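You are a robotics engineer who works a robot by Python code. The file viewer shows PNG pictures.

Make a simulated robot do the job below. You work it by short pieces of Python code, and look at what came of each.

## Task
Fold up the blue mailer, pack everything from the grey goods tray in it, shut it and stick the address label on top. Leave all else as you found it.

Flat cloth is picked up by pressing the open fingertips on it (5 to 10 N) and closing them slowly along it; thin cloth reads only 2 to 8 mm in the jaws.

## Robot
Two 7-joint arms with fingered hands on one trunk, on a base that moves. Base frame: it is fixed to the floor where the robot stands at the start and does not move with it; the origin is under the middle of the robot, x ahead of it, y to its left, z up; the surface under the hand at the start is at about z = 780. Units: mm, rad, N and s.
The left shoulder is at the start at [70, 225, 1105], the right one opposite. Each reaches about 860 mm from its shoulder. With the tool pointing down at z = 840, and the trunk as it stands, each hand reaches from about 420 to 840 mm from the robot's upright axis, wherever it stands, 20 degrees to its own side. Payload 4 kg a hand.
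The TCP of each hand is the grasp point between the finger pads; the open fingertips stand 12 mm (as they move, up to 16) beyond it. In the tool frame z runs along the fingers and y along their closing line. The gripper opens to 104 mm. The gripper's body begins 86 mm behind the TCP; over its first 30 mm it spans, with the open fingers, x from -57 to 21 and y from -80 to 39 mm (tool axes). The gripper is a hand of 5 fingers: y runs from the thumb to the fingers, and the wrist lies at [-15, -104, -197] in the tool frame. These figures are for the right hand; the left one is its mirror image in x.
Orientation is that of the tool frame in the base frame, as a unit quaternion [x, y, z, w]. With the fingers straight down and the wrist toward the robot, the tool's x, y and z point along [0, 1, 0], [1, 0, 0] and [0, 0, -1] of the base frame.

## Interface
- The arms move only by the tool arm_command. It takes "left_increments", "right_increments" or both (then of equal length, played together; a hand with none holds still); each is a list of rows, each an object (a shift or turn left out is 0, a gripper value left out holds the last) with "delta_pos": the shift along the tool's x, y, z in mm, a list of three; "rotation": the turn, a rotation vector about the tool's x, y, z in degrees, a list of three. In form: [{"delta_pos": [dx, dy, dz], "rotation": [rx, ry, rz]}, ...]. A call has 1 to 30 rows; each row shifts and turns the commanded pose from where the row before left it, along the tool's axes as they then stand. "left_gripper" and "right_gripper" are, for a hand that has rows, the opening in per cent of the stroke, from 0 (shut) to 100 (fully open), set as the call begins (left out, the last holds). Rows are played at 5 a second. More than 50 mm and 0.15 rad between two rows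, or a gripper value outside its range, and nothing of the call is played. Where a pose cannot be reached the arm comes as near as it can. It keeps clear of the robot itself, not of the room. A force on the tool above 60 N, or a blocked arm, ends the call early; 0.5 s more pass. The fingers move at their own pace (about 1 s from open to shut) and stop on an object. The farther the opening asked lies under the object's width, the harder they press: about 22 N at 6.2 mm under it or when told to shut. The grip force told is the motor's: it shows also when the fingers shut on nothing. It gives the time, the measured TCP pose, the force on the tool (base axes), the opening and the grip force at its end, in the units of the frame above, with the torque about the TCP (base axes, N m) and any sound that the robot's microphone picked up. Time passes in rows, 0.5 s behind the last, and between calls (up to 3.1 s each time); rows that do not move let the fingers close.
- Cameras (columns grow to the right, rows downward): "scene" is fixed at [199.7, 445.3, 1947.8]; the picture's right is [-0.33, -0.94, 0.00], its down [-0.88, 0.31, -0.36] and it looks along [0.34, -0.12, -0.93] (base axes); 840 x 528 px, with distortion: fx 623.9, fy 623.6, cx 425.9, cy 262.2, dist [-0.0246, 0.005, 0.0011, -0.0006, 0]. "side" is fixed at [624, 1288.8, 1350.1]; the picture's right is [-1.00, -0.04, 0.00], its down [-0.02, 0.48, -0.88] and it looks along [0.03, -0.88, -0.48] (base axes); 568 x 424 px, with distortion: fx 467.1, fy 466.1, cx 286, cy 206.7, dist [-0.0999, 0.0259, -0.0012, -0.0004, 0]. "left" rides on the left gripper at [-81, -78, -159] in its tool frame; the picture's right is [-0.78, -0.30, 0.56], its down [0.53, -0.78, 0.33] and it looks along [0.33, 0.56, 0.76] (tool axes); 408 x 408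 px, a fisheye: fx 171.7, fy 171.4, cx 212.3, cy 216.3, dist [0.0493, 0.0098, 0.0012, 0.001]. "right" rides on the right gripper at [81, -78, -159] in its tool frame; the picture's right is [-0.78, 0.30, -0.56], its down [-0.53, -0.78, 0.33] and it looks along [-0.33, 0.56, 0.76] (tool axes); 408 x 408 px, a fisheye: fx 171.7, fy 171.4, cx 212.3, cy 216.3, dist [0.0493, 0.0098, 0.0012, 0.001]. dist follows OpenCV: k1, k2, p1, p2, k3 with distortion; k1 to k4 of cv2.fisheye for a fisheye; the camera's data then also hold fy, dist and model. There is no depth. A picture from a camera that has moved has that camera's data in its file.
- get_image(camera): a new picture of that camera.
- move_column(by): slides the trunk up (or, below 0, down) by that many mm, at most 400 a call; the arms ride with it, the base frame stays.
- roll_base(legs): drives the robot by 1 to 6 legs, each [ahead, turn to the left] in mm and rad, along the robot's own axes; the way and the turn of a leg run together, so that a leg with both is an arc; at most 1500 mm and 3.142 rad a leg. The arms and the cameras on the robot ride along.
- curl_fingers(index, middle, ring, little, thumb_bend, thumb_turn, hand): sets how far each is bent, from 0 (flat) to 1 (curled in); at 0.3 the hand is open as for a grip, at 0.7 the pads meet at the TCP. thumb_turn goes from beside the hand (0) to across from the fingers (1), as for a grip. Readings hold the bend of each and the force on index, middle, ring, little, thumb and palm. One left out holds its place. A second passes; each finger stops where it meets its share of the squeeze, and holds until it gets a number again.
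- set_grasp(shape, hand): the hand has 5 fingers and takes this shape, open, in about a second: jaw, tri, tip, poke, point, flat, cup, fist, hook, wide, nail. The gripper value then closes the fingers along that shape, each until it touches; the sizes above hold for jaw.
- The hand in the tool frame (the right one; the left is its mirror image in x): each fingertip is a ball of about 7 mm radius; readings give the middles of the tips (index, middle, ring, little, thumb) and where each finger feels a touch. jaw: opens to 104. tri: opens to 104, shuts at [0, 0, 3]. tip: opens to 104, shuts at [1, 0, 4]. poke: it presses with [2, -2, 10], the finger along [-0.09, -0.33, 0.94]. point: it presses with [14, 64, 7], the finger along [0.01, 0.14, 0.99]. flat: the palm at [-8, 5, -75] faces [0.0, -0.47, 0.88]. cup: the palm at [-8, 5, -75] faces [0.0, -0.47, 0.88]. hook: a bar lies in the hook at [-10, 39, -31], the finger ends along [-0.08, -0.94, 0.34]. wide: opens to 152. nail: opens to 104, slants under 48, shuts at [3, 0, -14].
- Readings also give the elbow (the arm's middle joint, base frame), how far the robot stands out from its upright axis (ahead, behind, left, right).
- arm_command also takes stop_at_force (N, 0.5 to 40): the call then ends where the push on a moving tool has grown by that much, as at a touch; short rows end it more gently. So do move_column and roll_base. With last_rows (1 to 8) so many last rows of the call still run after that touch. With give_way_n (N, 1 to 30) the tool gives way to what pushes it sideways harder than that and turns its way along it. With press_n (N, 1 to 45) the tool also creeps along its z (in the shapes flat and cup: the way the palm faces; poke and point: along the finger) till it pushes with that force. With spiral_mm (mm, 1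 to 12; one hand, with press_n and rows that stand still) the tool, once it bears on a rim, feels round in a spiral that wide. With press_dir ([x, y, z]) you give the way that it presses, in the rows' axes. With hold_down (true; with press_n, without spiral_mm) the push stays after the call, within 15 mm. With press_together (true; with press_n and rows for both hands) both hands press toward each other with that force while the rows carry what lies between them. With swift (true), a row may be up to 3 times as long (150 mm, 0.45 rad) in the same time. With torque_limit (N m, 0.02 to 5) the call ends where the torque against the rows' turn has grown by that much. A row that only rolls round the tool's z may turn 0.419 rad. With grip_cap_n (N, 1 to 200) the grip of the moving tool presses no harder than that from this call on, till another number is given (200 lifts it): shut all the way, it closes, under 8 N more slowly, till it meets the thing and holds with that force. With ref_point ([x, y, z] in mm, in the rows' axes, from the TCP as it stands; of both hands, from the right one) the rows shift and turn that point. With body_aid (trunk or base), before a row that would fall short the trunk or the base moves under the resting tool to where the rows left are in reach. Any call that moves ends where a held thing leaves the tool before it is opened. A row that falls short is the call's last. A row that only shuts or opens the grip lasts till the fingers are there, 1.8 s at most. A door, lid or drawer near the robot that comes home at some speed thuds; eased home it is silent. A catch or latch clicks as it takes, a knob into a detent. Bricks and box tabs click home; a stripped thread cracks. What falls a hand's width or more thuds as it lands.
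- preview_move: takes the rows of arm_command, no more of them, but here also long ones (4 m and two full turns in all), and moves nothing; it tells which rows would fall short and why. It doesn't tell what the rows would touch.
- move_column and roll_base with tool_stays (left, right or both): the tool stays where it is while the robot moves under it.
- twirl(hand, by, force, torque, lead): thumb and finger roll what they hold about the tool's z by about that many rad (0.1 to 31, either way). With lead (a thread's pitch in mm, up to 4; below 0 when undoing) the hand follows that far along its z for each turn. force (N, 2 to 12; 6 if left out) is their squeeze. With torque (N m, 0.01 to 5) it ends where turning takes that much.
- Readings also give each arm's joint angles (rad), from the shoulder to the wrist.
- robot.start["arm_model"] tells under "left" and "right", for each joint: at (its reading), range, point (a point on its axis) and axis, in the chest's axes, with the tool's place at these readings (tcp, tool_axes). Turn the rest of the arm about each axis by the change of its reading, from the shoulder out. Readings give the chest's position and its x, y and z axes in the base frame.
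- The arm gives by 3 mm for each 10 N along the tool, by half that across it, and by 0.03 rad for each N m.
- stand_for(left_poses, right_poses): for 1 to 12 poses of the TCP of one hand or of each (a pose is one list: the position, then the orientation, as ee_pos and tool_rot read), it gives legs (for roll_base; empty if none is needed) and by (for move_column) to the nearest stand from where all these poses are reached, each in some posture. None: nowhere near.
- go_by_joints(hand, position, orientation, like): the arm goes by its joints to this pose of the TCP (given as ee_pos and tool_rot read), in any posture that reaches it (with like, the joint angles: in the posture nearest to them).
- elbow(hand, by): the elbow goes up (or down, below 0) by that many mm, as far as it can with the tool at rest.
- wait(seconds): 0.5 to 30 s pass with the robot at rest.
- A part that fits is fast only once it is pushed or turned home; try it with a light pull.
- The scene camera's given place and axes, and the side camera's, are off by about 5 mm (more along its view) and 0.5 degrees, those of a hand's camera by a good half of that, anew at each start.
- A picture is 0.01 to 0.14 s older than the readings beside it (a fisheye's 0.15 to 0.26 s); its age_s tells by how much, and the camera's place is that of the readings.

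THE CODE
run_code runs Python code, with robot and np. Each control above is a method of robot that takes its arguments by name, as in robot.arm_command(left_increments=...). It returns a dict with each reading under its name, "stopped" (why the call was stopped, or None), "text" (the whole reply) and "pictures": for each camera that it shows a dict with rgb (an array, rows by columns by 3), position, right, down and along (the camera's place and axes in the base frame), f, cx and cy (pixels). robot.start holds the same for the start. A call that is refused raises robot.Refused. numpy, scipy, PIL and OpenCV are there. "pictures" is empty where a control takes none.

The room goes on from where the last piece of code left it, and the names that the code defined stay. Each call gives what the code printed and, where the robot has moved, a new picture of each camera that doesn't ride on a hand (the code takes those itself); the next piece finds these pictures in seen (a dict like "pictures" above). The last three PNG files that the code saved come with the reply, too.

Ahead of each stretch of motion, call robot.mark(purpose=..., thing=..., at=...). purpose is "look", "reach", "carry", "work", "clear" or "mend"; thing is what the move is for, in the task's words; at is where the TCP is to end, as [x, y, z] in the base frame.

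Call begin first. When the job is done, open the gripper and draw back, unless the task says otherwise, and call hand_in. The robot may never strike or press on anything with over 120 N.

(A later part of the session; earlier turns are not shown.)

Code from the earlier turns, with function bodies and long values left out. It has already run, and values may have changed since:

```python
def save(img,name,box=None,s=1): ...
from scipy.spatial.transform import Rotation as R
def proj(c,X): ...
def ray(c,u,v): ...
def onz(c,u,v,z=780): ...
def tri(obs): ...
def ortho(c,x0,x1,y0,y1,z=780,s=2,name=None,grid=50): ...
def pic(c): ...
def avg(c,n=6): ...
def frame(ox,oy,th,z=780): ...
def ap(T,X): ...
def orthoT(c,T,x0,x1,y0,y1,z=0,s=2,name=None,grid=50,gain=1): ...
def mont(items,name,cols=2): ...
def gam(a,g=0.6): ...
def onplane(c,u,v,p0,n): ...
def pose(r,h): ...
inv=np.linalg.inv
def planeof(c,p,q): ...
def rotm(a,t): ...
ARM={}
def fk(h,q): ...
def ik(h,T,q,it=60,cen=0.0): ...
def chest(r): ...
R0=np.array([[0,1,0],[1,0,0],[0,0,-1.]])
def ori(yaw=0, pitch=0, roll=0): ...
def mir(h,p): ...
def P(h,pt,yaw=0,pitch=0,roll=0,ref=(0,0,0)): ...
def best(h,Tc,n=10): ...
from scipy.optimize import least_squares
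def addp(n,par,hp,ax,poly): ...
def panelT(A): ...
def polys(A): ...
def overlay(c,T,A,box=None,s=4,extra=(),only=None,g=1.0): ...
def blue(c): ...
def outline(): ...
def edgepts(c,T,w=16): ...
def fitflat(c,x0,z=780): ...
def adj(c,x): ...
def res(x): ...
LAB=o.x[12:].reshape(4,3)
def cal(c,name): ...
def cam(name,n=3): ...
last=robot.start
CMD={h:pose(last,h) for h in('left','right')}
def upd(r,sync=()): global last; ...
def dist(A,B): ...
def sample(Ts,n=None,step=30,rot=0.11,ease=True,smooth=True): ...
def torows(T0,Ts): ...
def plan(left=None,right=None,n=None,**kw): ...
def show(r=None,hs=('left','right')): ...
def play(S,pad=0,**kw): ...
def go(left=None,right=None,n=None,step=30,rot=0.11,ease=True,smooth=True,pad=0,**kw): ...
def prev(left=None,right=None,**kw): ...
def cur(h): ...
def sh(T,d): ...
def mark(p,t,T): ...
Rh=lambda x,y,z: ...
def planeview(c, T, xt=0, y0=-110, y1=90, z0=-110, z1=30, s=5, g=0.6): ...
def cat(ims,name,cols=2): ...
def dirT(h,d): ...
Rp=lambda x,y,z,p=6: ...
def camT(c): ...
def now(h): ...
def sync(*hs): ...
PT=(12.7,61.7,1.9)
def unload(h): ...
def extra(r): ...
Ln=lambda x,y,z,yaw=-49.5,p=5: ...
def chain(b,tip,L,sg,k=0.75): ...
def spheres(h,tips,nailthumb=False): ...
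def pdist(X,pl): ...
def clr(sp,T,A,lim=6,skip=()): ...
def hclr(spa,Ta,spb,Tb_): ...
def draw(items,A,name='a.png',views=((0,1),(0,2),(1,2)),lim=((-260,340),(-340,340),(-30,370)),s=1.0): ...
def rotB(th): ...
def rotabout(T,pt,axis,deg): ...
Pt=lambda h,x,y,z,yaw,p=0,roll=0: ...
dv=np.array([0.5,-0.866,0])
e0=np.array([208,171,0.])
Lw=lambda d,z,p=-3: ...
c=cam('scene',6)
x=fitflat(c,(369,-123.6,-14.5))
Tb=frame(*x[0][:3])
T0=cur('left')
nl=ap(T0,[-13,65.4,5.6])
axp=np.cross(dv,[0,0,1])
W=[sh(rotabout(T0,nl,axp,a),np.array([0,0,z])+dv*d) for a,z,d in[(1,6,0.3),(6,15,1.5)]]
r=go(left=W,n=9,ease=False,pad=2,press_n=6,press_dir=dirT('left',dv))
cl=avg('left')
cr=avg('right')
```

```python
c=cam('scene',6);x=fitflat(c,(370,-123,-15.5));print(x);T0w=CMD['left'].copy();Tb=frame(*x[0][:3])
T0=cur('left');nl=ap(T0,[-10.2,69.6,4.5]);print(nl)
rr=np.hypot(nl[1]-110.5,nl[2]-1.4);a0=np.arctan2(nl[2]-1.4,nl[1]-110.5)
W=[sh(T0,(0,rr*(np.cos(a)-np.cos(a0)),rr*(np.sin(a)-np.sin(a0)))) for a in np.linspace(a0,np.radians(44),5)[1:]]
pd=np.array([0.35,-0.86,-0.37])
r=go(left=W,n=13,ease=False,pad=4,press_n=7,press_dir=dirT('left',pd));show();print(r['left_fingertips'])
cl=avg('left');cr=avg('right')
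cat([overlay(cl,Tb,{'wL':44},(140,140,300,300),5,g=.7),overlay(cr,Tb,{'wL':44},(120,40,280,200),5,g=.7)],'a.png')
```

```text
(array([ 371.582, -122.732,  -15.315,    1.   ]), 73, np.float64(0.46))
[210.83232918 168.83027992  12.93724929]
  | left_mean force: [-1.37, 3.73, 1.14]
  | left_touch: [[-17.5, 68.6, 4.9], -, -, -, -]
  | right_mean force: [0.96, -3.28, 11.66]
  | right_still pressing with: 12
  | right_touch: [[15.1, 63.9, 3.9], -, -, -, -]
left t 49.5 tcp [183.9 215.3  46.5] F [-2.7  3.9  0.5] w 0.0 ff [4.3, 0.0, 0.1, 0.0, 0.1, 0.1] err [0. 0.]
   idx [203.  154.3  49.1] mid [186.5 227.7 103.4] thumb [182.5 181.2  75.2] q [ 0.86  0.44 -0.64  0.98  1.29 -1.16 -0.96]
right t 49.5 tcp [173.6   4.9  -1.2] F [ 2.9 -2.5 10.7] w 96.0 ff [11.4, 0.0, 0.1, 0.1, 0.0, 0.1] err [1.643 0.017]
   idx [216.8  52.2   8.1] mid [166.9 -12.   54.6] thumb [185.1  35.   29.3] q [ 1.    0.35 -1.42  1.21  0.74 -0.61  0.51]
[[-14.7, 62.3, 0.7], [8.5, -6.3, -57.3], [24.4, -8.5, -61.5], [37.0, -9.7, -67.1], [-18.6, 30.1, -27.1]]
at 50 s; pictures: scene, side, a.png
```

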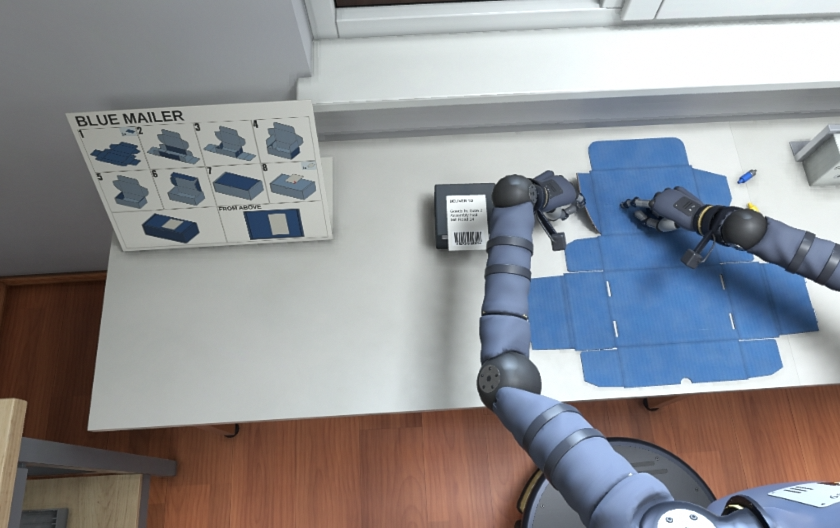

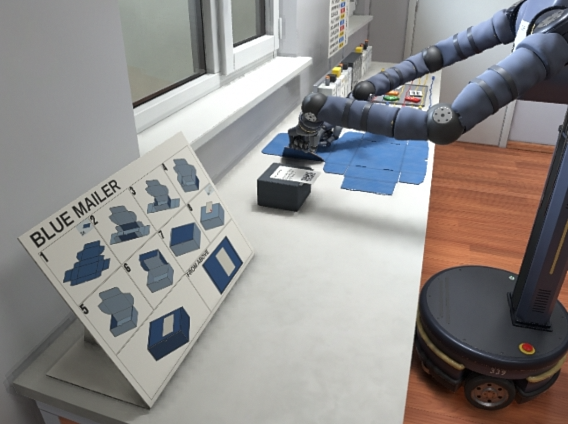

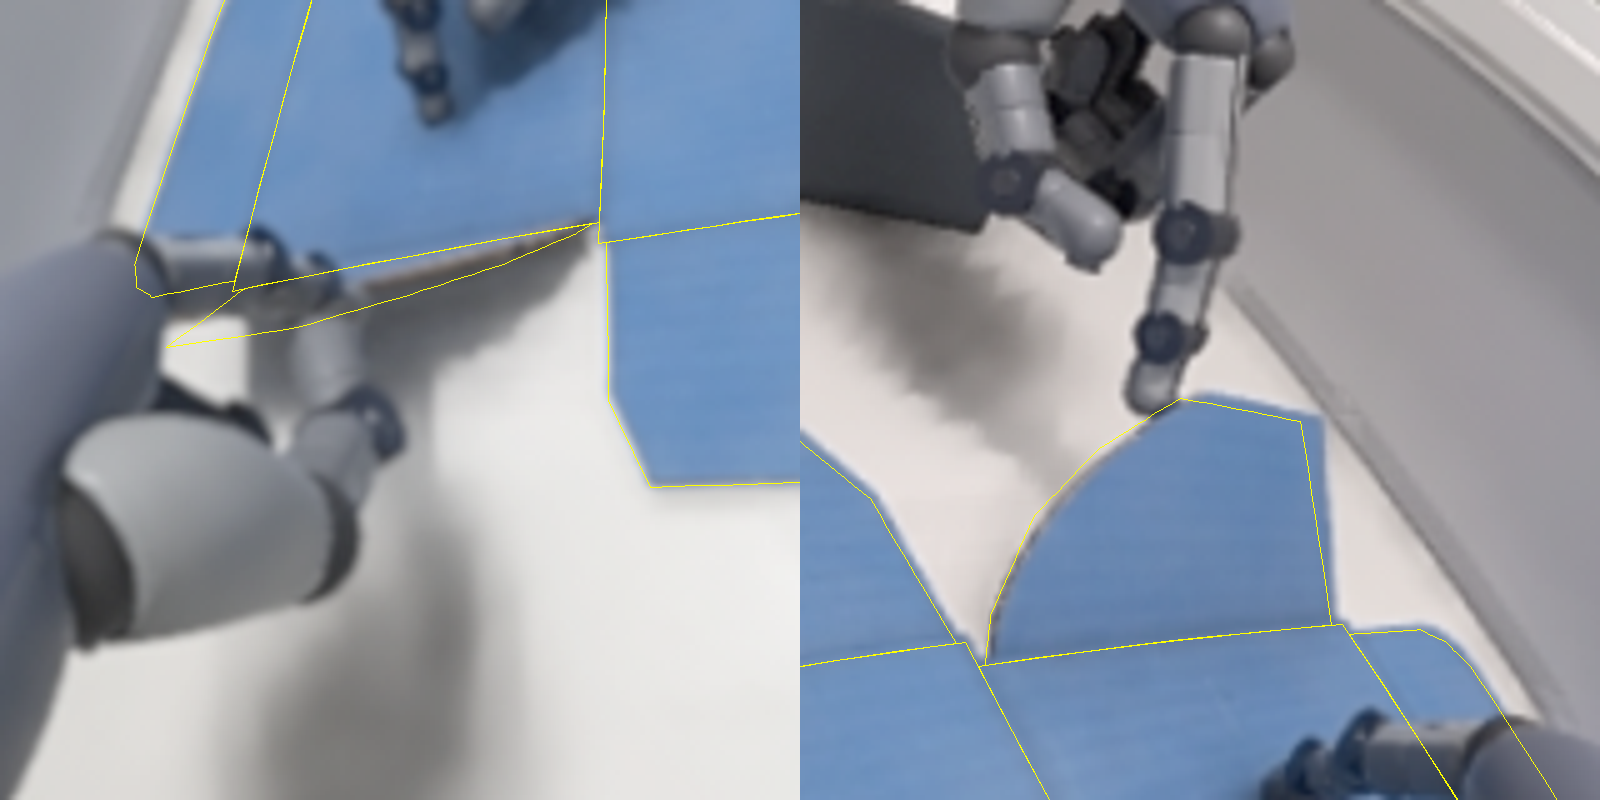

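```python
def seq(h,*legs,**kw):
    # legs: (waypoints, n rows or None); returns world poses row by row
    out=[];T=CMD[h]
    for w,n in legs:
        s=[T]*n if w is None else sample([T]+[Tb@x for x in w],n,**kw);out+=s;T=s[-1]
    return out
def both(l,r):
    n=max(len(l),len(r));return {'left':l+[l[-1]]*(n-len(l)),'right':r+[r[-1]]*(n-len(r))}
FT=(-11,106,-19)
Fl=lambda h,x,y,z,yaw,p=0,roll=0:P(h,(x,y,z),yaw,p,roll,FT)
unload('left');unload('right')
mark('reach','blue mailer',Fl('left',200,185,62,-50,8))
l=seq('left',([sh(cur('left'),(-3,18,-4)),Fl('left',200,185,62,-50,8)],8))
r_=seq('right',(None,3),([sh(cur('right'),(0,0,22)),Rp(110,25,40),Rp(10,0,16)],11))
play(both(l,r_))
r=upd(robot.set_grasp(shape='flat',hand='left'));sync('left','right')
r=go(right=[Rp(10,0,12)],n=5,press_n=14,press_dir=dirT('right',(0,0,-1)),hold_down=True);show();print(r['left_fingertips'])
c=cam('scene',6);x=fitflat(c,(371.5,-122.7,-15.3));print(x);Tb=frame(*x[0][:3])
cl=avg('left');cr=avg('right')
cat([overlay(cl,Tb,{'wL':35},(140,110,340,310),4,g=.7),overlay(cr,Tb,{'wL':35},(180,30,340,190),5,g=.7)],'a.png')
```

```text
| right_still pressing with: 14
  | right_touch: [[15.5, 65.2, 3.0], -, -, -, -]
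left t 55.7 tcp [124.2 253.3  26.4] F [-0.1  1.   0.3] w 96.3 ff [0.0, 0.1, 0.0, 0.0, 0.0, 0.0] err [2.441 0.003]
   idx [173.5 175.9  65.4] mid [198.8 182.9  60.5] thumb [126.4 190.4  81.4] q [ 0.55  0.64 -0.52  1.35  1.31 -1.01 -0.78]
right t 55.7 tcp [-33.1 -44.7  -2.5] F [-1.8 -1.3  9.1] w 0.0 ff [9.7, 0.0, 0.0, 0.0, 0.1, 0.0] err [0. 0.]
   idx [12.5  3.2  7.5] mid [-39.4 -61.3  53.4] thumb [-21.1 -14.5  27.8] q [ 0.69  0.74 -1.41  2.03  0.19 -0.9   0.95]
[[-12.6, 95.7, -25.3], [11.3, 105.8, -19.0], [32.8, 98.3, -23.9], [54.5, 75.0, -36.5], [-39.4, 56.9, -46.9]]
(array([ 369.35 , -122.296,  -15.457,    1.   ]), 76, np.float64(0.55))
at 56 s; pictures: scene, side, a.png
```

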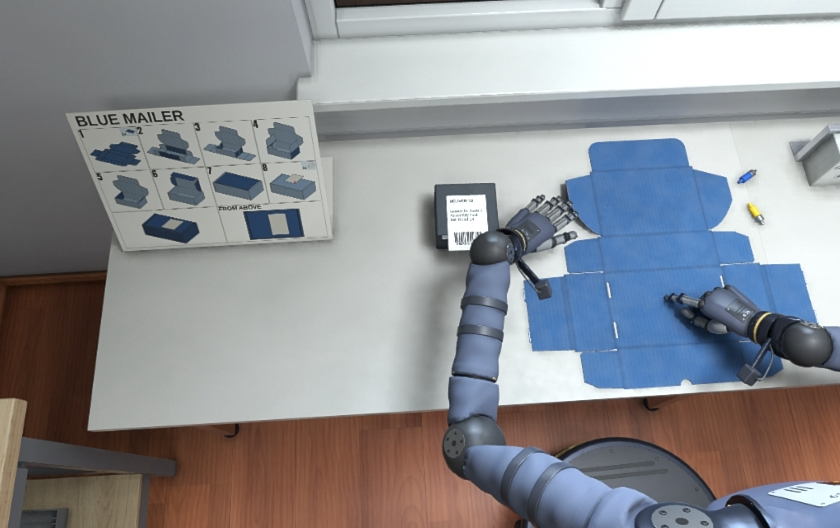

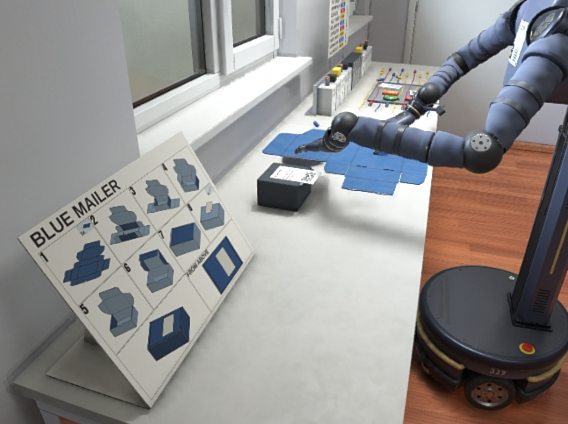

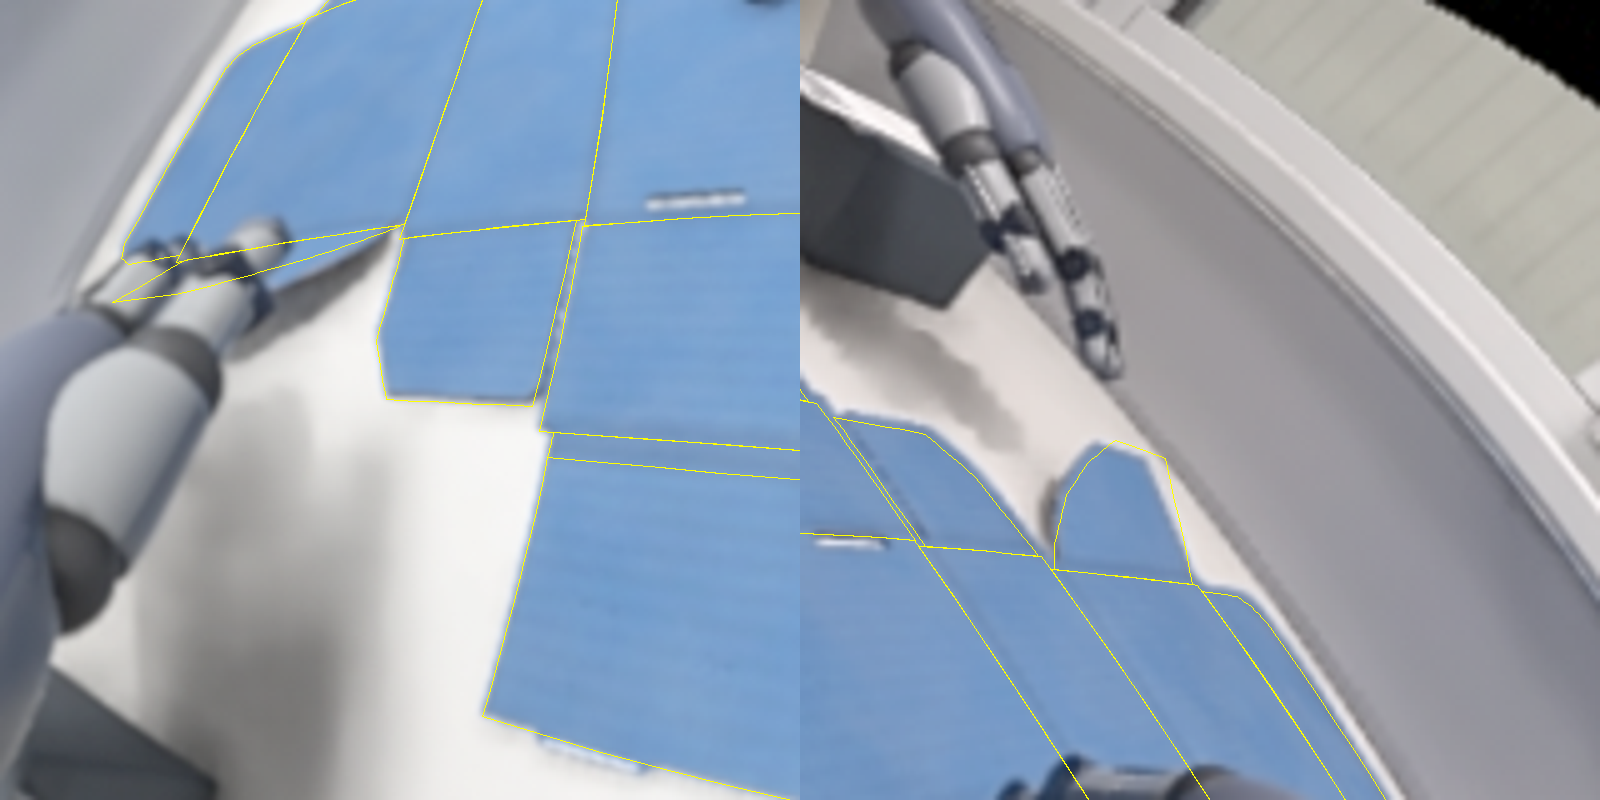

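```python
# printer as a box in the world
pu=(LAB[0]+LAB[1]-LAB[2]-LAB[3]);pu[2]=0;pu/=np.linalg.norm(pu);TP=frame(*LAB.mean(0)[:2],np.degrees(np.arctan2(pu[1],pu[0])))
def boxd(X,lo,hi):
    q=np.maximum(lo-X,X-hi);return np.linalg.norm(np.maximum(q,0),axis=1)+np.minimum(q.max(1),0)
def envd(X):
    Xp=ap(inv(TP)@Tb,X);d=boxd(Xp,np.array([-58,-64,0]),np.array([90,64,80]))
    Xo=ap(inv(frame(410.5,-131.5,-14.15))@Tb,X)
    return np.minimum(d,np.minimum(boxd(Xo,np.array([-212,-2000,-40]),np.array([400,1200,0])),boxd(Xo,np.array([345,-800,115]),np.array([600,700,155]))))
def armsph(h,q):
    C=inv(Tb)@chest(last);T,p,ax=fk(h,q);p=ap(C,p)
    X=np.vstack([np.linspace(p[3],p[5],6)[:-1],np.linspace(p[1],p[3],4)[1:-1]])
    return C@T,X,np.full(len(X),52.)
def solve(h,sp,A,ref,tgt,q0,Tprev=None,touch=(),others=(),mg=7,wo=25,wq=6,pref=None,wp=40,skipp=()):
    lo,hi=ARM[h]['rng'].T;pls={k:v for k,v in polys(A).items() if k not in skipp};nm,X0,rad=sp;ref=mir(h,ref)
    M=np.array([0.0 if n in touch else mg if n not in('cam','wrist','palm') else mg+8 for n in nm]+[25]*7)
    OX=[(ap(T,s[1]),s[2]) for s,T in others];C=inv(Tb)@chest(last)
    def f(q):
        T,XA,rA=armsph(h,q);X=np.vstack([ap(T,X0),XA]);r=np.r_[rad,rA]
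        d=np.min([pdist(X,pl) for pl in pls.values()],0)-r-1.4
        res=[(ap(T,ref)-tgt)*2,np.maximum(M-d,0),np.maximum(np.minimum(M+1,15)-(envd(X)-r),0),np.maximum(0.25-np.minimum(q-lo,hi-q),0)*80,(q-q0)*wq,[max(0.55-q[3],0)*80]]
        Xc=ap(inv(C),X[:-2]);res.append(np.maximum(175+r[:-2]-np.hypot(Xc[:,0],Xc[:,1]*0.85),0)*.5)
        for Xo,ro in OX:res.append(np.maximum(25-(np.linalg.norm(X[:,None]-Xo[None],axis=2)-ro[None]).min(1)+r,0)*.7)
        if Tprev is not None:res.append(R.from_matrix(Tprev[:3,:3].T@T[:3,:3]).as_rotvec()*wo)
        if pref is not None:res.append(R.from_matrix(pref.T@T[:3,:3]).as_rotvec()*wp)
        return np.concatenate(res)
    o=least_squares(f,q0,diff_step=None,max_nfev=40,x_scale=0.2);return o.x,armsph(h,o.x)[0]
def ypr(T):
    y,r,p=R.from_matrix(T[:3,:3]@R0.T).as_euler('ZXY',degrees=True);return np.round([y,-p,r])
def eclr(sp,T): 
    d=envd(ap(T,sp[1]))-sp[2];return round(float(d.min())),sp[0][d.argmin()]
spFL=spheres('left',last['left_fingertips']);spPR=spheres('right',last['right_fingertips'])
TRb=inv(Tb)@now('right');WA=28
q=np.array(last['left_joint angles']);Tp=cur('left');K=[]
def wingpt(th,x,w,off=8.6,lid=0): return ap(panelT({'B':th,'wL':WA,'lid':lid})['wL'],[x,110.5+w,1.4-off])
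for th,pt in[(0,np.array([205,188,14.])),(0,wingpt(0,222,33))]+[(t,wingpt(t,222,max(33-t*.5,14))) for t in(8,18,30,42,54,66,78,90,102,114)]:
    A={'B':th,'wL':WA}
    q,T=solve('left',spFL,A,FT,pt,q,Tp,touch=('mid3','idx3','ring3','mid2','idx2'),others=[(spPR,TRb)],mg=5,wo=12,wq=3)
    Tp=T;K.append(T);print(th,ypr(T),(ap(T,mir('left',FT))-pt).round(),q.round(2),clr(spFL,T,A,3),eclr(spFL,T),hclr(spFL,T,spPR,TRb))
print(clr(spPR,TRb,{'B':118,'lid':5},15))
draw([(spFL,K[-1]),(spPR,TRb)],A,s=.9)
```

```text
0 [-47.   1.   2.] [-0. -0.  0.] [ 0.57  0.61 -0.59  1.32  1.13 -1.01 -0.65] {} (7, 'mid3') (205, 'th3', 'idx2')
0 [-38.  13. -11.] [-0.  1. -0.] [ 0.46  0.48 -0.49  1.25  1.25 -0.81 -0.61] {'idx3/wL': -4.9, 'mid2/wL': -3.4, 'mid3/wL': -1.9, 'mid3/table': 2.2, 'ring3/table': 0.8} (1, 'ring3') (177, 'th3', 'idx2')
8 [-38.  24. -21.] [-0.  0. -0.] [ 0.39  0.41 -0.35  1.19  1.5  -0.81 -0.81] {'idx3/wL': -1.2, 'mid2/wL': -0.7, 'mid3/wL': -0.1} (8, 'lit3') (176, 'th3', 'idx2')
18 [-44.  33. -23.] [-0.  0. -0.] [ 0.36  0.34 -0.24  1.12  1.67 -0.88 -1.05] {'idx3/wL': 0.3, 'mid2/wL': 0.6, 'mid3/wL': 0.8} (14, 'wrist') (174, 'th3', 'idx2')
30 [-50.  41. -25.] [ 0.  0. -0.] [ 0.36  0.31 -0.17  1.07  1.79 -0.99 -1.19] {'idx3/wL': 2.1, 'mid2/wL': 1.3, 'mid3/wL': 0.9} (14, 'wrist') (172, 'th2', 'idx2')
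42 [-57.  47. -22.] [-0.  0. -0.] [ 0.37  0.29 -0.13  1.04  1.88 -1.1  -1.33] {'idx2/wL': 2.1, 'mid2/wL': 1.6, 'mid3/wL': 0.6} (14, 'wrist') (170, 'th3', 'idx2')
54 [-60.  52. -16.] [-0.  0. -0.] [ 0.34  0.28 -0.08  1.07  1.93 -1.16 -1.47] {'idx2/wL': 1.8, 'mid2/wL': 1.5, 'mid3/wL': 0.6} (14, 'wrist') (164, 'th3', 'idx1')
66 [-62.  55.  -7.] [-0.  0. -0.] [ 0.3   0.28 -0.05  1.11  1.95 -1.21 -1.62] {'idx1/wL': 3.0, 'idx2/wL': 2.0, 'mid2/wL': 1.3, 'mid3/wL': 0.6} (14, 'wrist') (158, 'th3', 'idx1')
78 [-83.  58. -23.] [-1.  1.  0.] [ 0.46  0.33 -0.14  0.87  2.03 -1.57 -1.41] {'idx1/wL': 0.5, 'idx2/wL': -8.4, 'idx3/wL': -6.6, 'mid3/wL': -0.0} (13, 'wrist') (168, 'idx3', 'idx1')
90 [-99.  64. -41.] [ 0.  0. -0.] [ 0.5   0.35 -0.22  0.81  2.1  -1.76 -1.1 ] {'idx2/wL': 2.4, 'idx3/wL': -6.2, 'mid3/wL': 0.7} (12, 'wrist') (160, 'mid3', 'idx1')
102 [-98.  61. -37.] [-0. -0. -0.] [ 0.42  0.43 -0.3   0.95  2.18 -1.71 -1.16] {'idx3/wL': -7.0, 'mid3/wL': 0.0} (14, 'wrist') (148, 'mid3', 'idx1')
114 [-106.   61.  -46.] [0. 0. 0.] [ 0.44  0.51 -0.45  0.96  2.27 -1.76 -1.06] {'idx3/wL': -1.3, 'mid3/wL': 0.5} (14, 'wrist') (136, 'ring3', 'idx1')
{'idx3/base': -2.5, 'palm/lid': 9.4, 'lit1/lid': 14.5, 'idx3/table': 0.3}
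at 56 s; pictures: a.png
```

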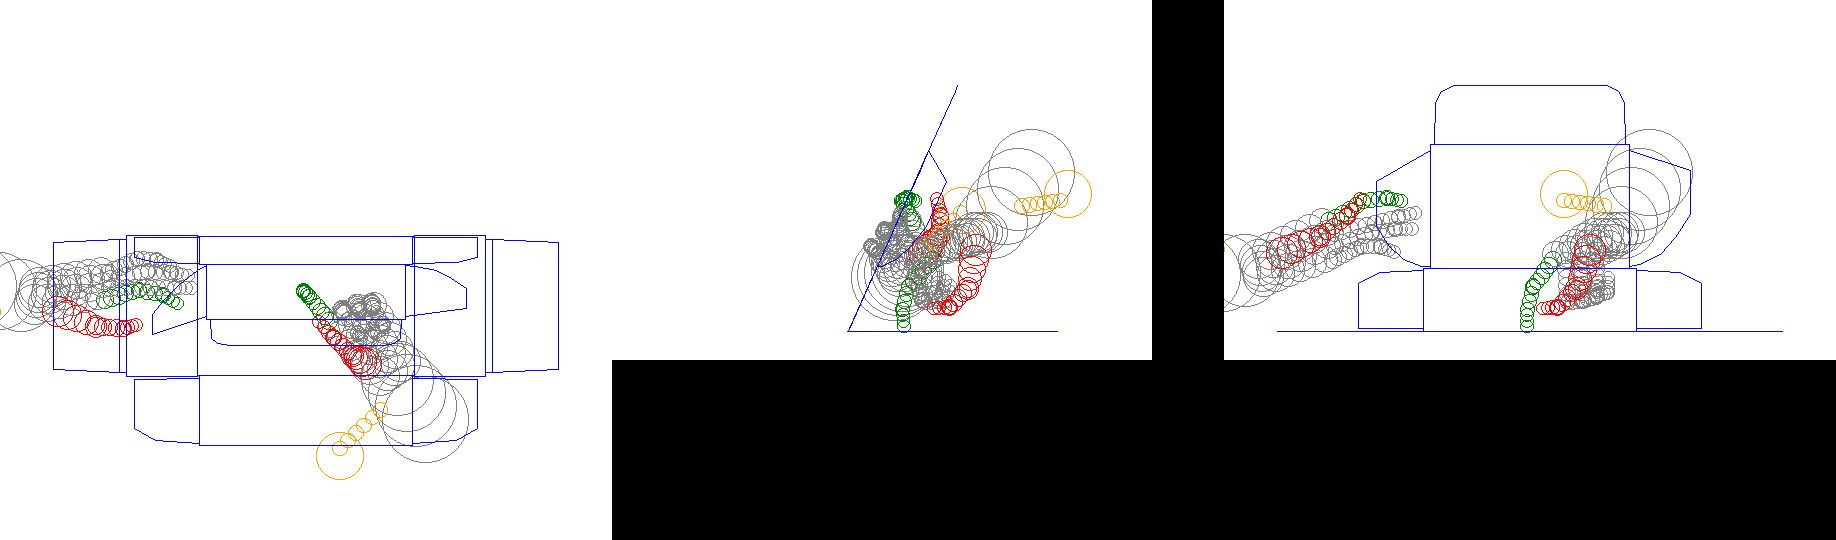

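```python
MCP=np.array([[9,27,-80],[-10,33,-80],[-27,30,-79],[-42,22,-80.]]);LNK=np.array([[44,26,19],[47,28,20],[45,26,18],[34,20,16.]])
spFL=spheres('left',last['left_fingertips']);spPR=spheres('right',last['right_fingertips'])
def warm(h,q,T):
    return ik(h,inv(inv(Tb)@chest(last))@T,q,30,0)[0]
q=np.array(last['left_joint angles']);Tp=cur('left');K=[];thp=0
for th,pt in[(0,np.array([207,192,13.])),(0,wingpt(0,224,38))]+[(t,wingpt(t,224,max(38-t*.6,12))) for t in range(6,121,6)]:
    A={'B':th,'wL':WA}
    Tw=rotB(th-thp)@Tp;Tw=sh(Tw,pt-ap(Tw,mir('left',FT)));thp=th
    Tr=Tp if th else Fl('left',0,0,0,-52,14)
    q,T=solve('left',spFL,A,FT,pt,warm('left',q,Tw),Tr,touch=('mid3','idx3','ring3','mid2','idx2'),others=[(spPR,TRb)],mg=6,wo=22,wq=3)
    Tp=T;K.append((th,T))
    if th%12==0:print(th,ypr(T),(ap(T,mir('left',FT))-pt).round(),q.round(2),clr(spFL,T,A,3),eclr(spFL,T),hclr(spFL,T,spPR,TRb))
draw([(spFL,K[-1][1]),(spPR,TRb)],A,s=.9)
```

```text
0 [-45.   1.   4.] [-0. -0.  0.] [ 0.54  0.61 -0.57  1.36  1.07 -0.98 -0.62] {} (6, 'mid3') (210, 'th3', 'idx3')
0 [-36.  14. -12.] [-0.  0.  0.] [ 0.44  0.46 -0.45  1.26  1.22 -0.82 -0.6 ] {'idx2/wL': -0.6, 'idx3/wL': -4.5, 'mid2/wL': -4.0, 'mid3/wL': -2.6} (3, 'ring3') (184, 'th3', 'idx3')
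12 [-39.  26. -21.] [ 0.  0. -0.] [ 0.37  0.4  -0.32  1.21  1.52 -0.8  -0.85] {'idx2/wL': 0.7, 'idx3/wL': -0.6, 'mid2/wL': -1.0, 'mid3/wL': -0.3} (15, 'wrist') (183, 'th2', 'idx3')
24 [-46.  37. -23.] [-0.  0. -0.] [ 0.36  0.33 -0.21  1.12  1.74 -0.9  -1.14] {'idx2/wL': -0.2, 'idx3/wL': 0.9, 'mid2/wL': 0.6, 'mid3/wL': 0.9} (15, 'wrist') (181, 'th2', 'idx3')
36 [-53.  44. -25.] [-0.  1. -0.] [ 0.36  0.3  -0.16  1.06  1.86 -1.03 -1.25] {'idx2/wL': -0.4, 'idx3/wL': 1.4, 'mid2/wL': 1.3, 'mid3/wL': 0.8} (15, 'wrist') (178, 'th2', 'idx2')
48 [-60.  49. -25.] [-1.  1. -0.] [ 0.36  0.31 -0.14  1.07  1.92 -1.12 -1.27] {'idx1/wL': 1.9, 'idx2/wL': -0.5, 'idx3/wL': 2.2, 'mid2/wL': 1.1, 'mid3/wL': 0.5} (18, 'wrist') (177, 'th2', 'idx2')
60 [-64.  54. -22.] [-1.  1. -0.] [ 0.32  0.3  -0.11  1.1   1.98 -1.19 -1.36] {'idx1/wL': 1.8, 'idx2/wL': -0.5, 'idx3/wL': 2.3, 'mid2/wL': 1.2, 'mid3/wL': 0.5} (16, 'wrist') (174, 'th2', 'idx2')
72 [-67.  57. -17.] [-0.  1. -0.] [ 0.28  0.31 -0.08  1.14  2.01 -1.25 -1.46] {'idx1/wL': 1.3, 'idx2/wL': -0.5, 'idx3/wL': 2.3, 'mid1/wL': 2.8, 'mid2/wL': 1.1, 'mid3/wL': 0.5} (15, 'wrist') (170, 'th3', 'idx1')
84 [-68.  58.  -8.] [-0.  1. -0.] [ 0.23  0.31 -0.05  1.2   2.02 -1.29 -1.6 ] {'idx1/wL': 0.7, 'idx2/wL': -0.5, 'idx3/wL': 2.3, 'mid1/wL': 2.6, 'mid2/wL': 1.0, 'mid3/wL': 0.5} (15, 'wrist') (164, 'idx3', 'idx1')
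96 [-68.  58.   3.] [-0.  1. -1.] [ 0.18  0.32 -0.02  1.26  2.02 -1.32 -1.77] {'idx1/wL': -0.0, 'idx2/wL': -0.4, 'idx3/wL': 2.4, 'mid1/wL': 2.5, 'mid2/wL': 0.9, 'mid3/wL': 0.4} (15, 'wrist') (153, 'idx3', 'idx1')
108 [-67.  57.  13.] [-0.  1. -1.] [ 0.1   0.32  0.02  1.34  2.   -1.31 -1.93] {'idx1/wL': -0.7, 'idx2/wL': -0.2, 'idx3/wL': 2.7, 'mid1/wL': 2.1, 'mid2/wL': 0.7, 'mid3/wL': 0.4} (15, 'cam') (144, 'idx3', 'idx1')
120 [-65.  52.  19.] [-1.  1. -0.] [-0.02  0.35  0.06  1.5   1.93 -1.24 -1.97] {'idx1/wL': -1.0, 'idx2/wL': -0.5, 'idx3/wL': 2.4, 'mid1/wL': 2.0, 'mid2/wL': 0.7, 'mid3/wL': 0.3} (15, 'cam') (139, 'idx3', 'idx1')
at 56 s; pictures: a.png
```

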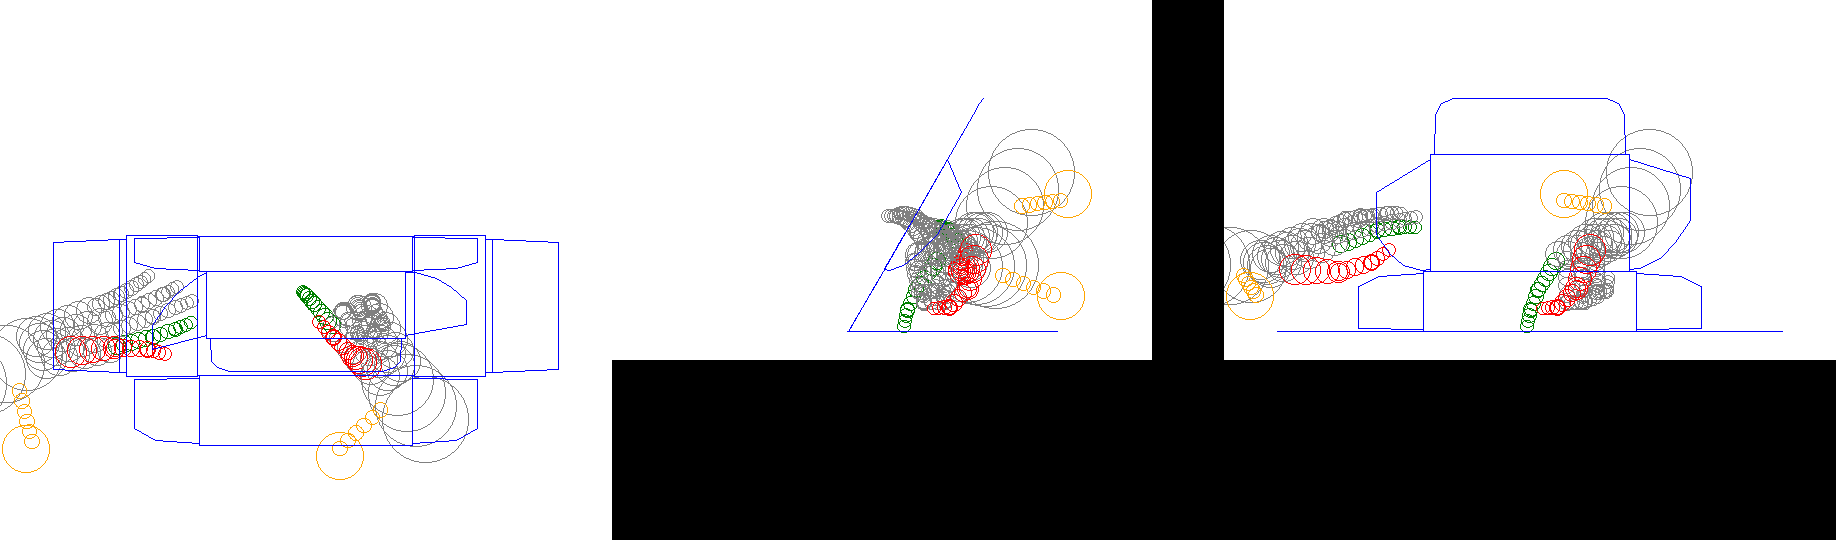

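```python
import inspect
def solve(h,sp,A,ref,tgt,q0,Tprev=None,touch=(),others=(),mg=7,wo=25,wq=6,pref=None,wp=40,skipp=(),em=35):
    lo,hi=ARM[h]['rng'].T;pls={k:v for k,v in polys(A).items() if k not in skipp};nm,X0,rad=sp;ref=mir(h,ref)
    M=np.array([0.0 if n in touch else mg if n not in('cam','wrist','palm') else mg+8 for n in nm]+[25]*7)
    ME=np.array([1.0 if n in touch else 6 if n not in('cam','wrist','palm') else em*(.6 if n=='palm' else 1) for n in nm]+[em]*7)
    OX=[(ap(T,s[1]),s[2]) for s,T in others];C=inv(Tb)@chest(last)
    def f(q):
        T,XA,rA=armsph(h,q);X=np.vstack([ap(T,X0),XA]);r=np.r_[rad,rA]
        d=np.min([pdist(X,pl) for pl in pls.values()],0)-r-1.4
        res=[(ap(T,ref)-tgt)*2,np.maximum(M-d,0),np.maximum(ME-(envd(X)-r),0),np.maximum(0.25-np.minimum(q-lo,hi-q),0)*80,(q-q0)*wq,[max(0.55-q[3],0)*80]]
        Xc=ap(inv(C),X[:-2]);res.append(np.maximum(175+r[:-2]-np.hypot(Xc[:,0],Xc[:,1]*0.85),0)*.5)
        for Xo,ro in OX:res.append(np.maximum(25-(np.linalg.norm(X[:,None]-Xo[None],axis=2)-ro[None]).min(1)+r,0)*.7)
        if Tprev is not None:res.append(R.from_matrix(Tprev[:3,:3].T@T[:3,:3]).as_rotvec()*wo)
        if pref is not None:res.append(R.from_matrix(pref.T@T[:3,:3]).as_rotvec()*wp)
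        return np.concatenate(res)
    o=least_squares(f,q0,max_nfev=40,x_scale=0.2);return o.x,armsph(h,o.x)[0]
q=np.array(last['left_joint angles']);Tp=cur('left');K=[];thp=0
for th,pt in[(0,np.array([209,194,14.])),(0,wingpt(0,230,44,11))]+[(t,wingpt(t,232,max(44-t*.7,12))) for t in range(6,127,6)]:
    A={'B':th,'wL':WA}
    Tw=rotB(th-thp)@Tp;Tw=sh(Tw,pt-ap(Tw,mir('left',FT)));thp=th
    Tr=Tp if th else Fl('left',0,0,0,-45,12)
    q,T=solve('left',spFL,A,FT,pt,warm('left',q,Tw),Tr,touch=('mid3','idx3','ring3','mid2','idx2','ring2'),others=[(spPR,TRb)],mg=5,wo=30,wq=3,em=30+th*.35)
    Tp=T;K.append((th,T))
    if th%12==0:print(th,ypr(T),(ap(T,mir('left',FT))).round(),q.round(2),clr(spFL,T,A,2),eclr(spFL,T),hclr(spFL,T,spPR,TRb)[0])
sync('left');_=prev(left=[T for t,T in K])
```

```text
0 [-33.  10.   5.] [209. 194.  14.] [ 0.31  0.5  -0.37  1.49  0.81 -0.82 -0.45] {} (7, 'mid3') 200
0 [-31.  11.  -9.] [230. 155.  13.] [ 0.39  0.39 -0.35  1.34  0.96 -0.88 -0.44] {'idx2/wL': -0.2, 'idx3/wL': -5.5, 'mid2/wL': -3.9, 'mid3/wL': -2.4} (6, 'ring3') 188
12 [-32.  25. -17.] [227. 147.  41.] [ 0.3   0.34 -0.25  1.32  1.25 -0.73 -0.67] {'idx2/wL': 1.6, 'idx3/wL': -1.3, 'mid2/wL': -2.4, 'mid3/wL': -1.0} (24, 'lit3') 182
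24 [-36.  32. -20.] [216. 140.  68.] [ 0.27  0.33 -0.2   1.33  1.44 -0.75 -0.83] {'idx3/wL': 0.8, 'mid1/wL': -0.6, 'mid2/wL': -2.8, 'mid3/wL': -0.4} (37, 'wrist') 179
36 [-42.  38. -25.] [203. 133.  91.] [ 0.26  0.31 -0.16  1.32  1.61 -0.82 -0.93] {'mid1/wL': -3.0, 'mid2/wL': -2.5, 'mid3/wL': 0.7} (40, 'wrist') 176
48 [-48.  44. -23.] [184. 127. 113.] [ 0.24  0.3  -0.11  1.33  1.72 -0.91 -1.08] {'mid1/wL': -2.2, 'mid2/wL': -1.7, 'mid3/wL': 1.2} (44, 'wrist') 172
60 [-56.  48. -28.] [158. 127. 133.] [ 0.22  0.33 -0.09  1.34  1.83 -1.03 -1.07] {'mid1/wL': -1.4, 'mid2/wL': -0.9, 'mid3/wL': 1.2} (49, 'wrist') 177
72 [-64.  50. -27.] [127. 126. 147.] [ 0.22  0.36 -0.09  1.34  1.9  -1.16 -1.11] {'idx1/wL': 0.6, 'idx2/wL': 1.1, 'mid1/wL': 0.0, 'mid2/wL': 0.5, 'mid3/wL': 1.0} (54, 'wrist') 181
84 [-68.  49. -21.] [ 95. 126. 155.] [ 0.19  0.4  -0.08  1.4   1.91 -1.23 -1.18] {'idx1/wL': -1.0, 'idx2/wL': -0.5, 'idx3/wL': 2.0, 'mid1/wL': 1.4, 'mid2/wL': 0.5, 'mid3/wL': 0.5} (67, 'wrist') 174
96 [-68.  49. -13.] [ 63. 126. 155.] [ 0.1   0.41 -0.04  1.49  1.9  -1.23 -1.3 ] {'idx1/wL': -1.2, 'idx2/wL': -0.7, 'idx3/wL': 1.7, 'mid1/wL': 1.2, 'mid2/wL': 0.4, 'mid3/wL': 0.4} (66, 'wrist') 163
108 [-66.  47.  -3.] [ 31. 126. 149.] [-0.    0.5  -0.08  1.61  1.96 -1.11 -1.48] {'idx1/wL': -1.4, 'idx2/wL': -0.9, 'idx3/wL': 1.8, 'mid1/wL': 0.9, 'mid2/wL': 0.3, 'mid3/wL': 0.3} (68, 'wrist') 151
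120 [-62.  43.   9.] [  2. 126. 136.] [-0.16  0.51 -0.01  1.78  1.84 -0.99 -1.59] {'idx1/wL': -1.2, 'idx2/wL': -0.7, 'mid1/wL': 0.6, 'mid2/wL': 0.2, 'mid3/wL': 0.3} (71, 'wrist') 142
27 rows: every row is in reach
left fingertips at the last pose, as now bent (base frame): [[367.0, 8.0, 897.0], [391.0, 3.0, 905.0], [410.0, 17.0, 910.0], [425.0, 47.0, 911.0], [333.0, 45.0, 882.0]]
at 56 s; pictures: scene, side
```

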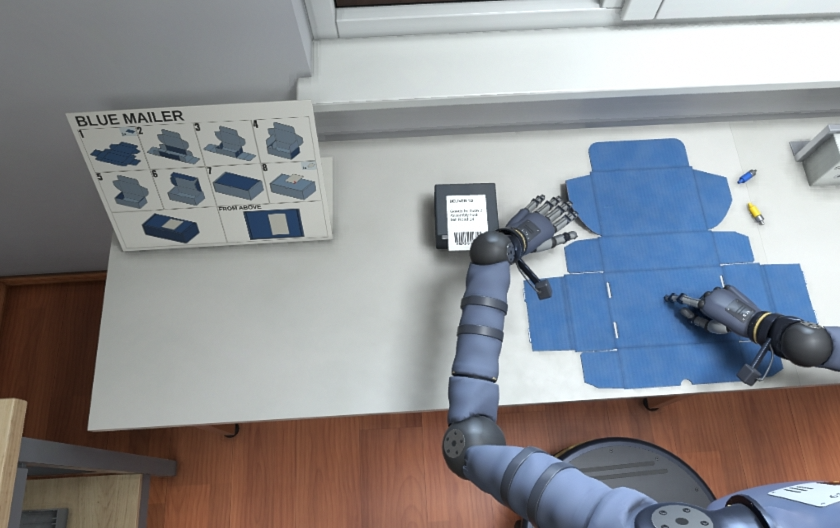

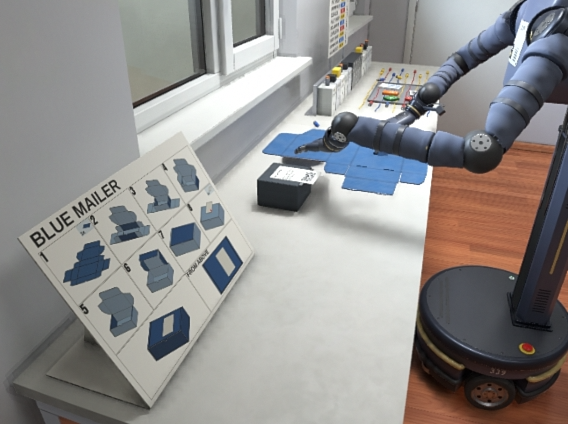

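```python
WA=40
q=np.array(last['left_joint angles']);Tp=cur('left');K=[];thp=0
for th,pt in[(0,np.array([208,194,14.])),(0,np.array([226,158,12.])),(0,wingpt(0,234,28,9))]+[(t,wingpt(t,234,max(28-t*.9,8))) for t in range(6,127,6)]:
    A={'B':th,'wL':WA if len(K)>1 else 30}
    Tw=rotB(th-thp)@Tp;Tw=sh(Tw,pt-ap(Tw,mir('left',FT)));thp=th
    if len(K)<3: T=Fl('left',*pt,-40,11,-5 if K else 0);q=warm('left',q,T)
    else: q,T=solve('left',spFL,A,FT,pt,warm('left',q,Tw),Tp,touch=('mid3','idx3','ring3','mid2','idx2','ring2'),others=[(spPR,TRb)],mg=5,wo=30,wq=3,em=30+th*.35)
    Tp=T;K.append((th,T))
    if th%12==0:print(th,ypr(T),(ap(T,mir('left',FT))).round(),clr(spFL,T,A,2),eclr(spFL,T),ap(T,[15,-104,-197]).round(),envd(ap(T,[[15,-104,-197]])).round())
mark('work','blue mailer',K[10][1])
S={'left':seq('left',([K[0][1]],5),([K[1][1],K[2][1]],6),([T for t,T in K[3:11]],14))}
r=play(S,pad=3);show()
cl=avg('left');cr=avg('right');sd=cam('side')
A={'B':48,'wL':40}
cat([overlay(sd,Tb,A,(250,70,440,210),4),overlay(cr,Tb,A,(180,30,400,250),3.5,g=.7)],'a.png')
```

```text
0 [-40.  11.   0.] [208. 194.  14.] {} (-3, 'palm') [ 27. 351. 149.] [108.]
0 [-40.  11.  -5.] [226. 158.  12.] {'idx2/wL': -5.6, 'idx3/wL': -8.6} (5, 'mid3') [ 52. 324. 146.] [87.]
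0 [-40.  11.  -5.] [234. 138.  13.] {'idx2/wL': -4.0, 'idx3/wL': -5.9, 'mid1/wL': 0.8, 'mid2/wL': -0.6, 'mid3/wL': -0.1} (5, 'mid3') [ 60. 304. 146.] [85.]
12 [-34.  20. -15.] [229. 130.  38.] {'idx1/wL': 0.2, 'idx2/wL': -0.2, 'idx3/wL': -0.2, 'mid1/wL': -0.2, 'mid2/wL': 0.0, 'mid3/wL': 0.5} (25, 'lit3') [ 32. 299. 129.] [96.]
24 [-36.  26. -23.] [221. 123.  64.] {'idx1/wL': 0.4, 'idx2/wL': 0.9, 'mid1/wL': 0.4, 'mid2/wL': 0.3, 'mid3/wL': 0.8} (38, 'wrist') [ 23. 305. 124.] [99.]
36 [-41.  31. -27.] [205. 123.  92.] {'idx1/wL': 0.4, 'idx2/wL': 0.9, 'mid1/wL': 1.0, 'mid2/wL': 0.5, 'mid3/wL': 0.9} (42, 'wrist') [ 14. 318. 128.] [107.]
48 [-46.  36. -27.] [183. 123. 117.] {'idx1/wL': 0.1, 'idx2/wL': 0.6, 'mid1/wL': 1.2, 'mid2/wL': 0.5, 'mid3/wL': 0.7} (53, 'wrist') [  0. 328. 134.] [122.]
60 [-49.  41. -24.] [157. 123. 136.] {'idx1/wL': 0.0, 'idx2/wL': 0.5, 'mid1/wL': 1.1, 'mid2/wL': 0.5, 'mid3/wL': 0.7} (69, 'wrist') [-22. 332. 129.] [129.]
72 [-52.  48. -18.] [127. 123. 150.] {'idx1/wL': -0.1, 'idx2/wL': 0.4, 'mid1/wL': 1.0, 'mid2/wL': 0.4, 'mid3/wL': 0.7} (66, 'wrist') [-46. 334. 114.] [114.]
84 [-54.  45. -13.] [ 95. 123. 157.] {'idx1/wL': -0.6, 'idx2/wL': -0.1, 'mid1/wL': 1.1, 'mid2/wL': 0.5, 'mid3/wL': 0.6} (82, 'wrist') [-69. 343. 133.] [133.]
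96 [-54.  46.  -6.] [ 62. 123. 157.] {'idx1/wL': -0.7, 'idx2/wL': -0.2, 'mid1/wL': 1.0, 'mid2/wL': 0.4, 'mid3/wL': 0.5} (81, 'wrist') [-99. 345. 131.] [131.]
108 [-53.  48.   2.] [ 30. 123. 151.] {'idx1/wL': -0.8, 'idx2/wL': -0.3, 'mid1/wL': 0.9, 'mid2/wL': 0.3, 'mid3/wL': 0.5} (68, 'wrist') [-130.  344.  116.] [116.]
120 [-50.  43.  13.] [ -0. 123. 137.] {'idx1/wL': -0.6, 'idx2/wL': -0.0, 'mid1/wL': 0.9, 'mid2/wL': 0.2, 'mid3/wL': 0.4} (71, 'wrist') [-173.  337.  125.] [125.]
  | left_mean force: [1.57, 2.55, -2.42]
  | left_touch: [[-16.5, 97.1, -25.8], -, -, -, -]
  | right_mean force: [0.02, -3.38, 14.44]
  | right_still pressing with: 14
  | right_touch: [[14.7, 63.1, 5.6], -, -, -, -]
left t 61.4 tcp [ 99.3 146.   49.9] F [ 1.2  3.  -1.6] w 0.1 ff [3.4, 0.0, 0.0, 0.0, 0.1, 0.0] err [2.894 0.008]
   idx [161.1 118.  124.6] mid [183.9 124.9 113.8] thumb [109.8 130.7 130.9] q [ 0.26  0.44 -0.27  1.44  1.66 -0.82 -0.79]
right t 61.4 tcp [-28.8 -43.8  -0.9] F [ 0.6 -3.8 14. ] w 0.0 ff [14.4, 0.0, 0.0, 0.0, 0.0, 0.1] err [2.579 0.014]
   idx [13.6  2.6  7.3] mid [-35.7 -60.9  54.8] thumb [-17.1 -13.9  29.8] q [ 0.68  0.74 -1.4   2.03  0.18 -0.9   0.96]
at 61 s; pictures: scene, side, a.png
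```

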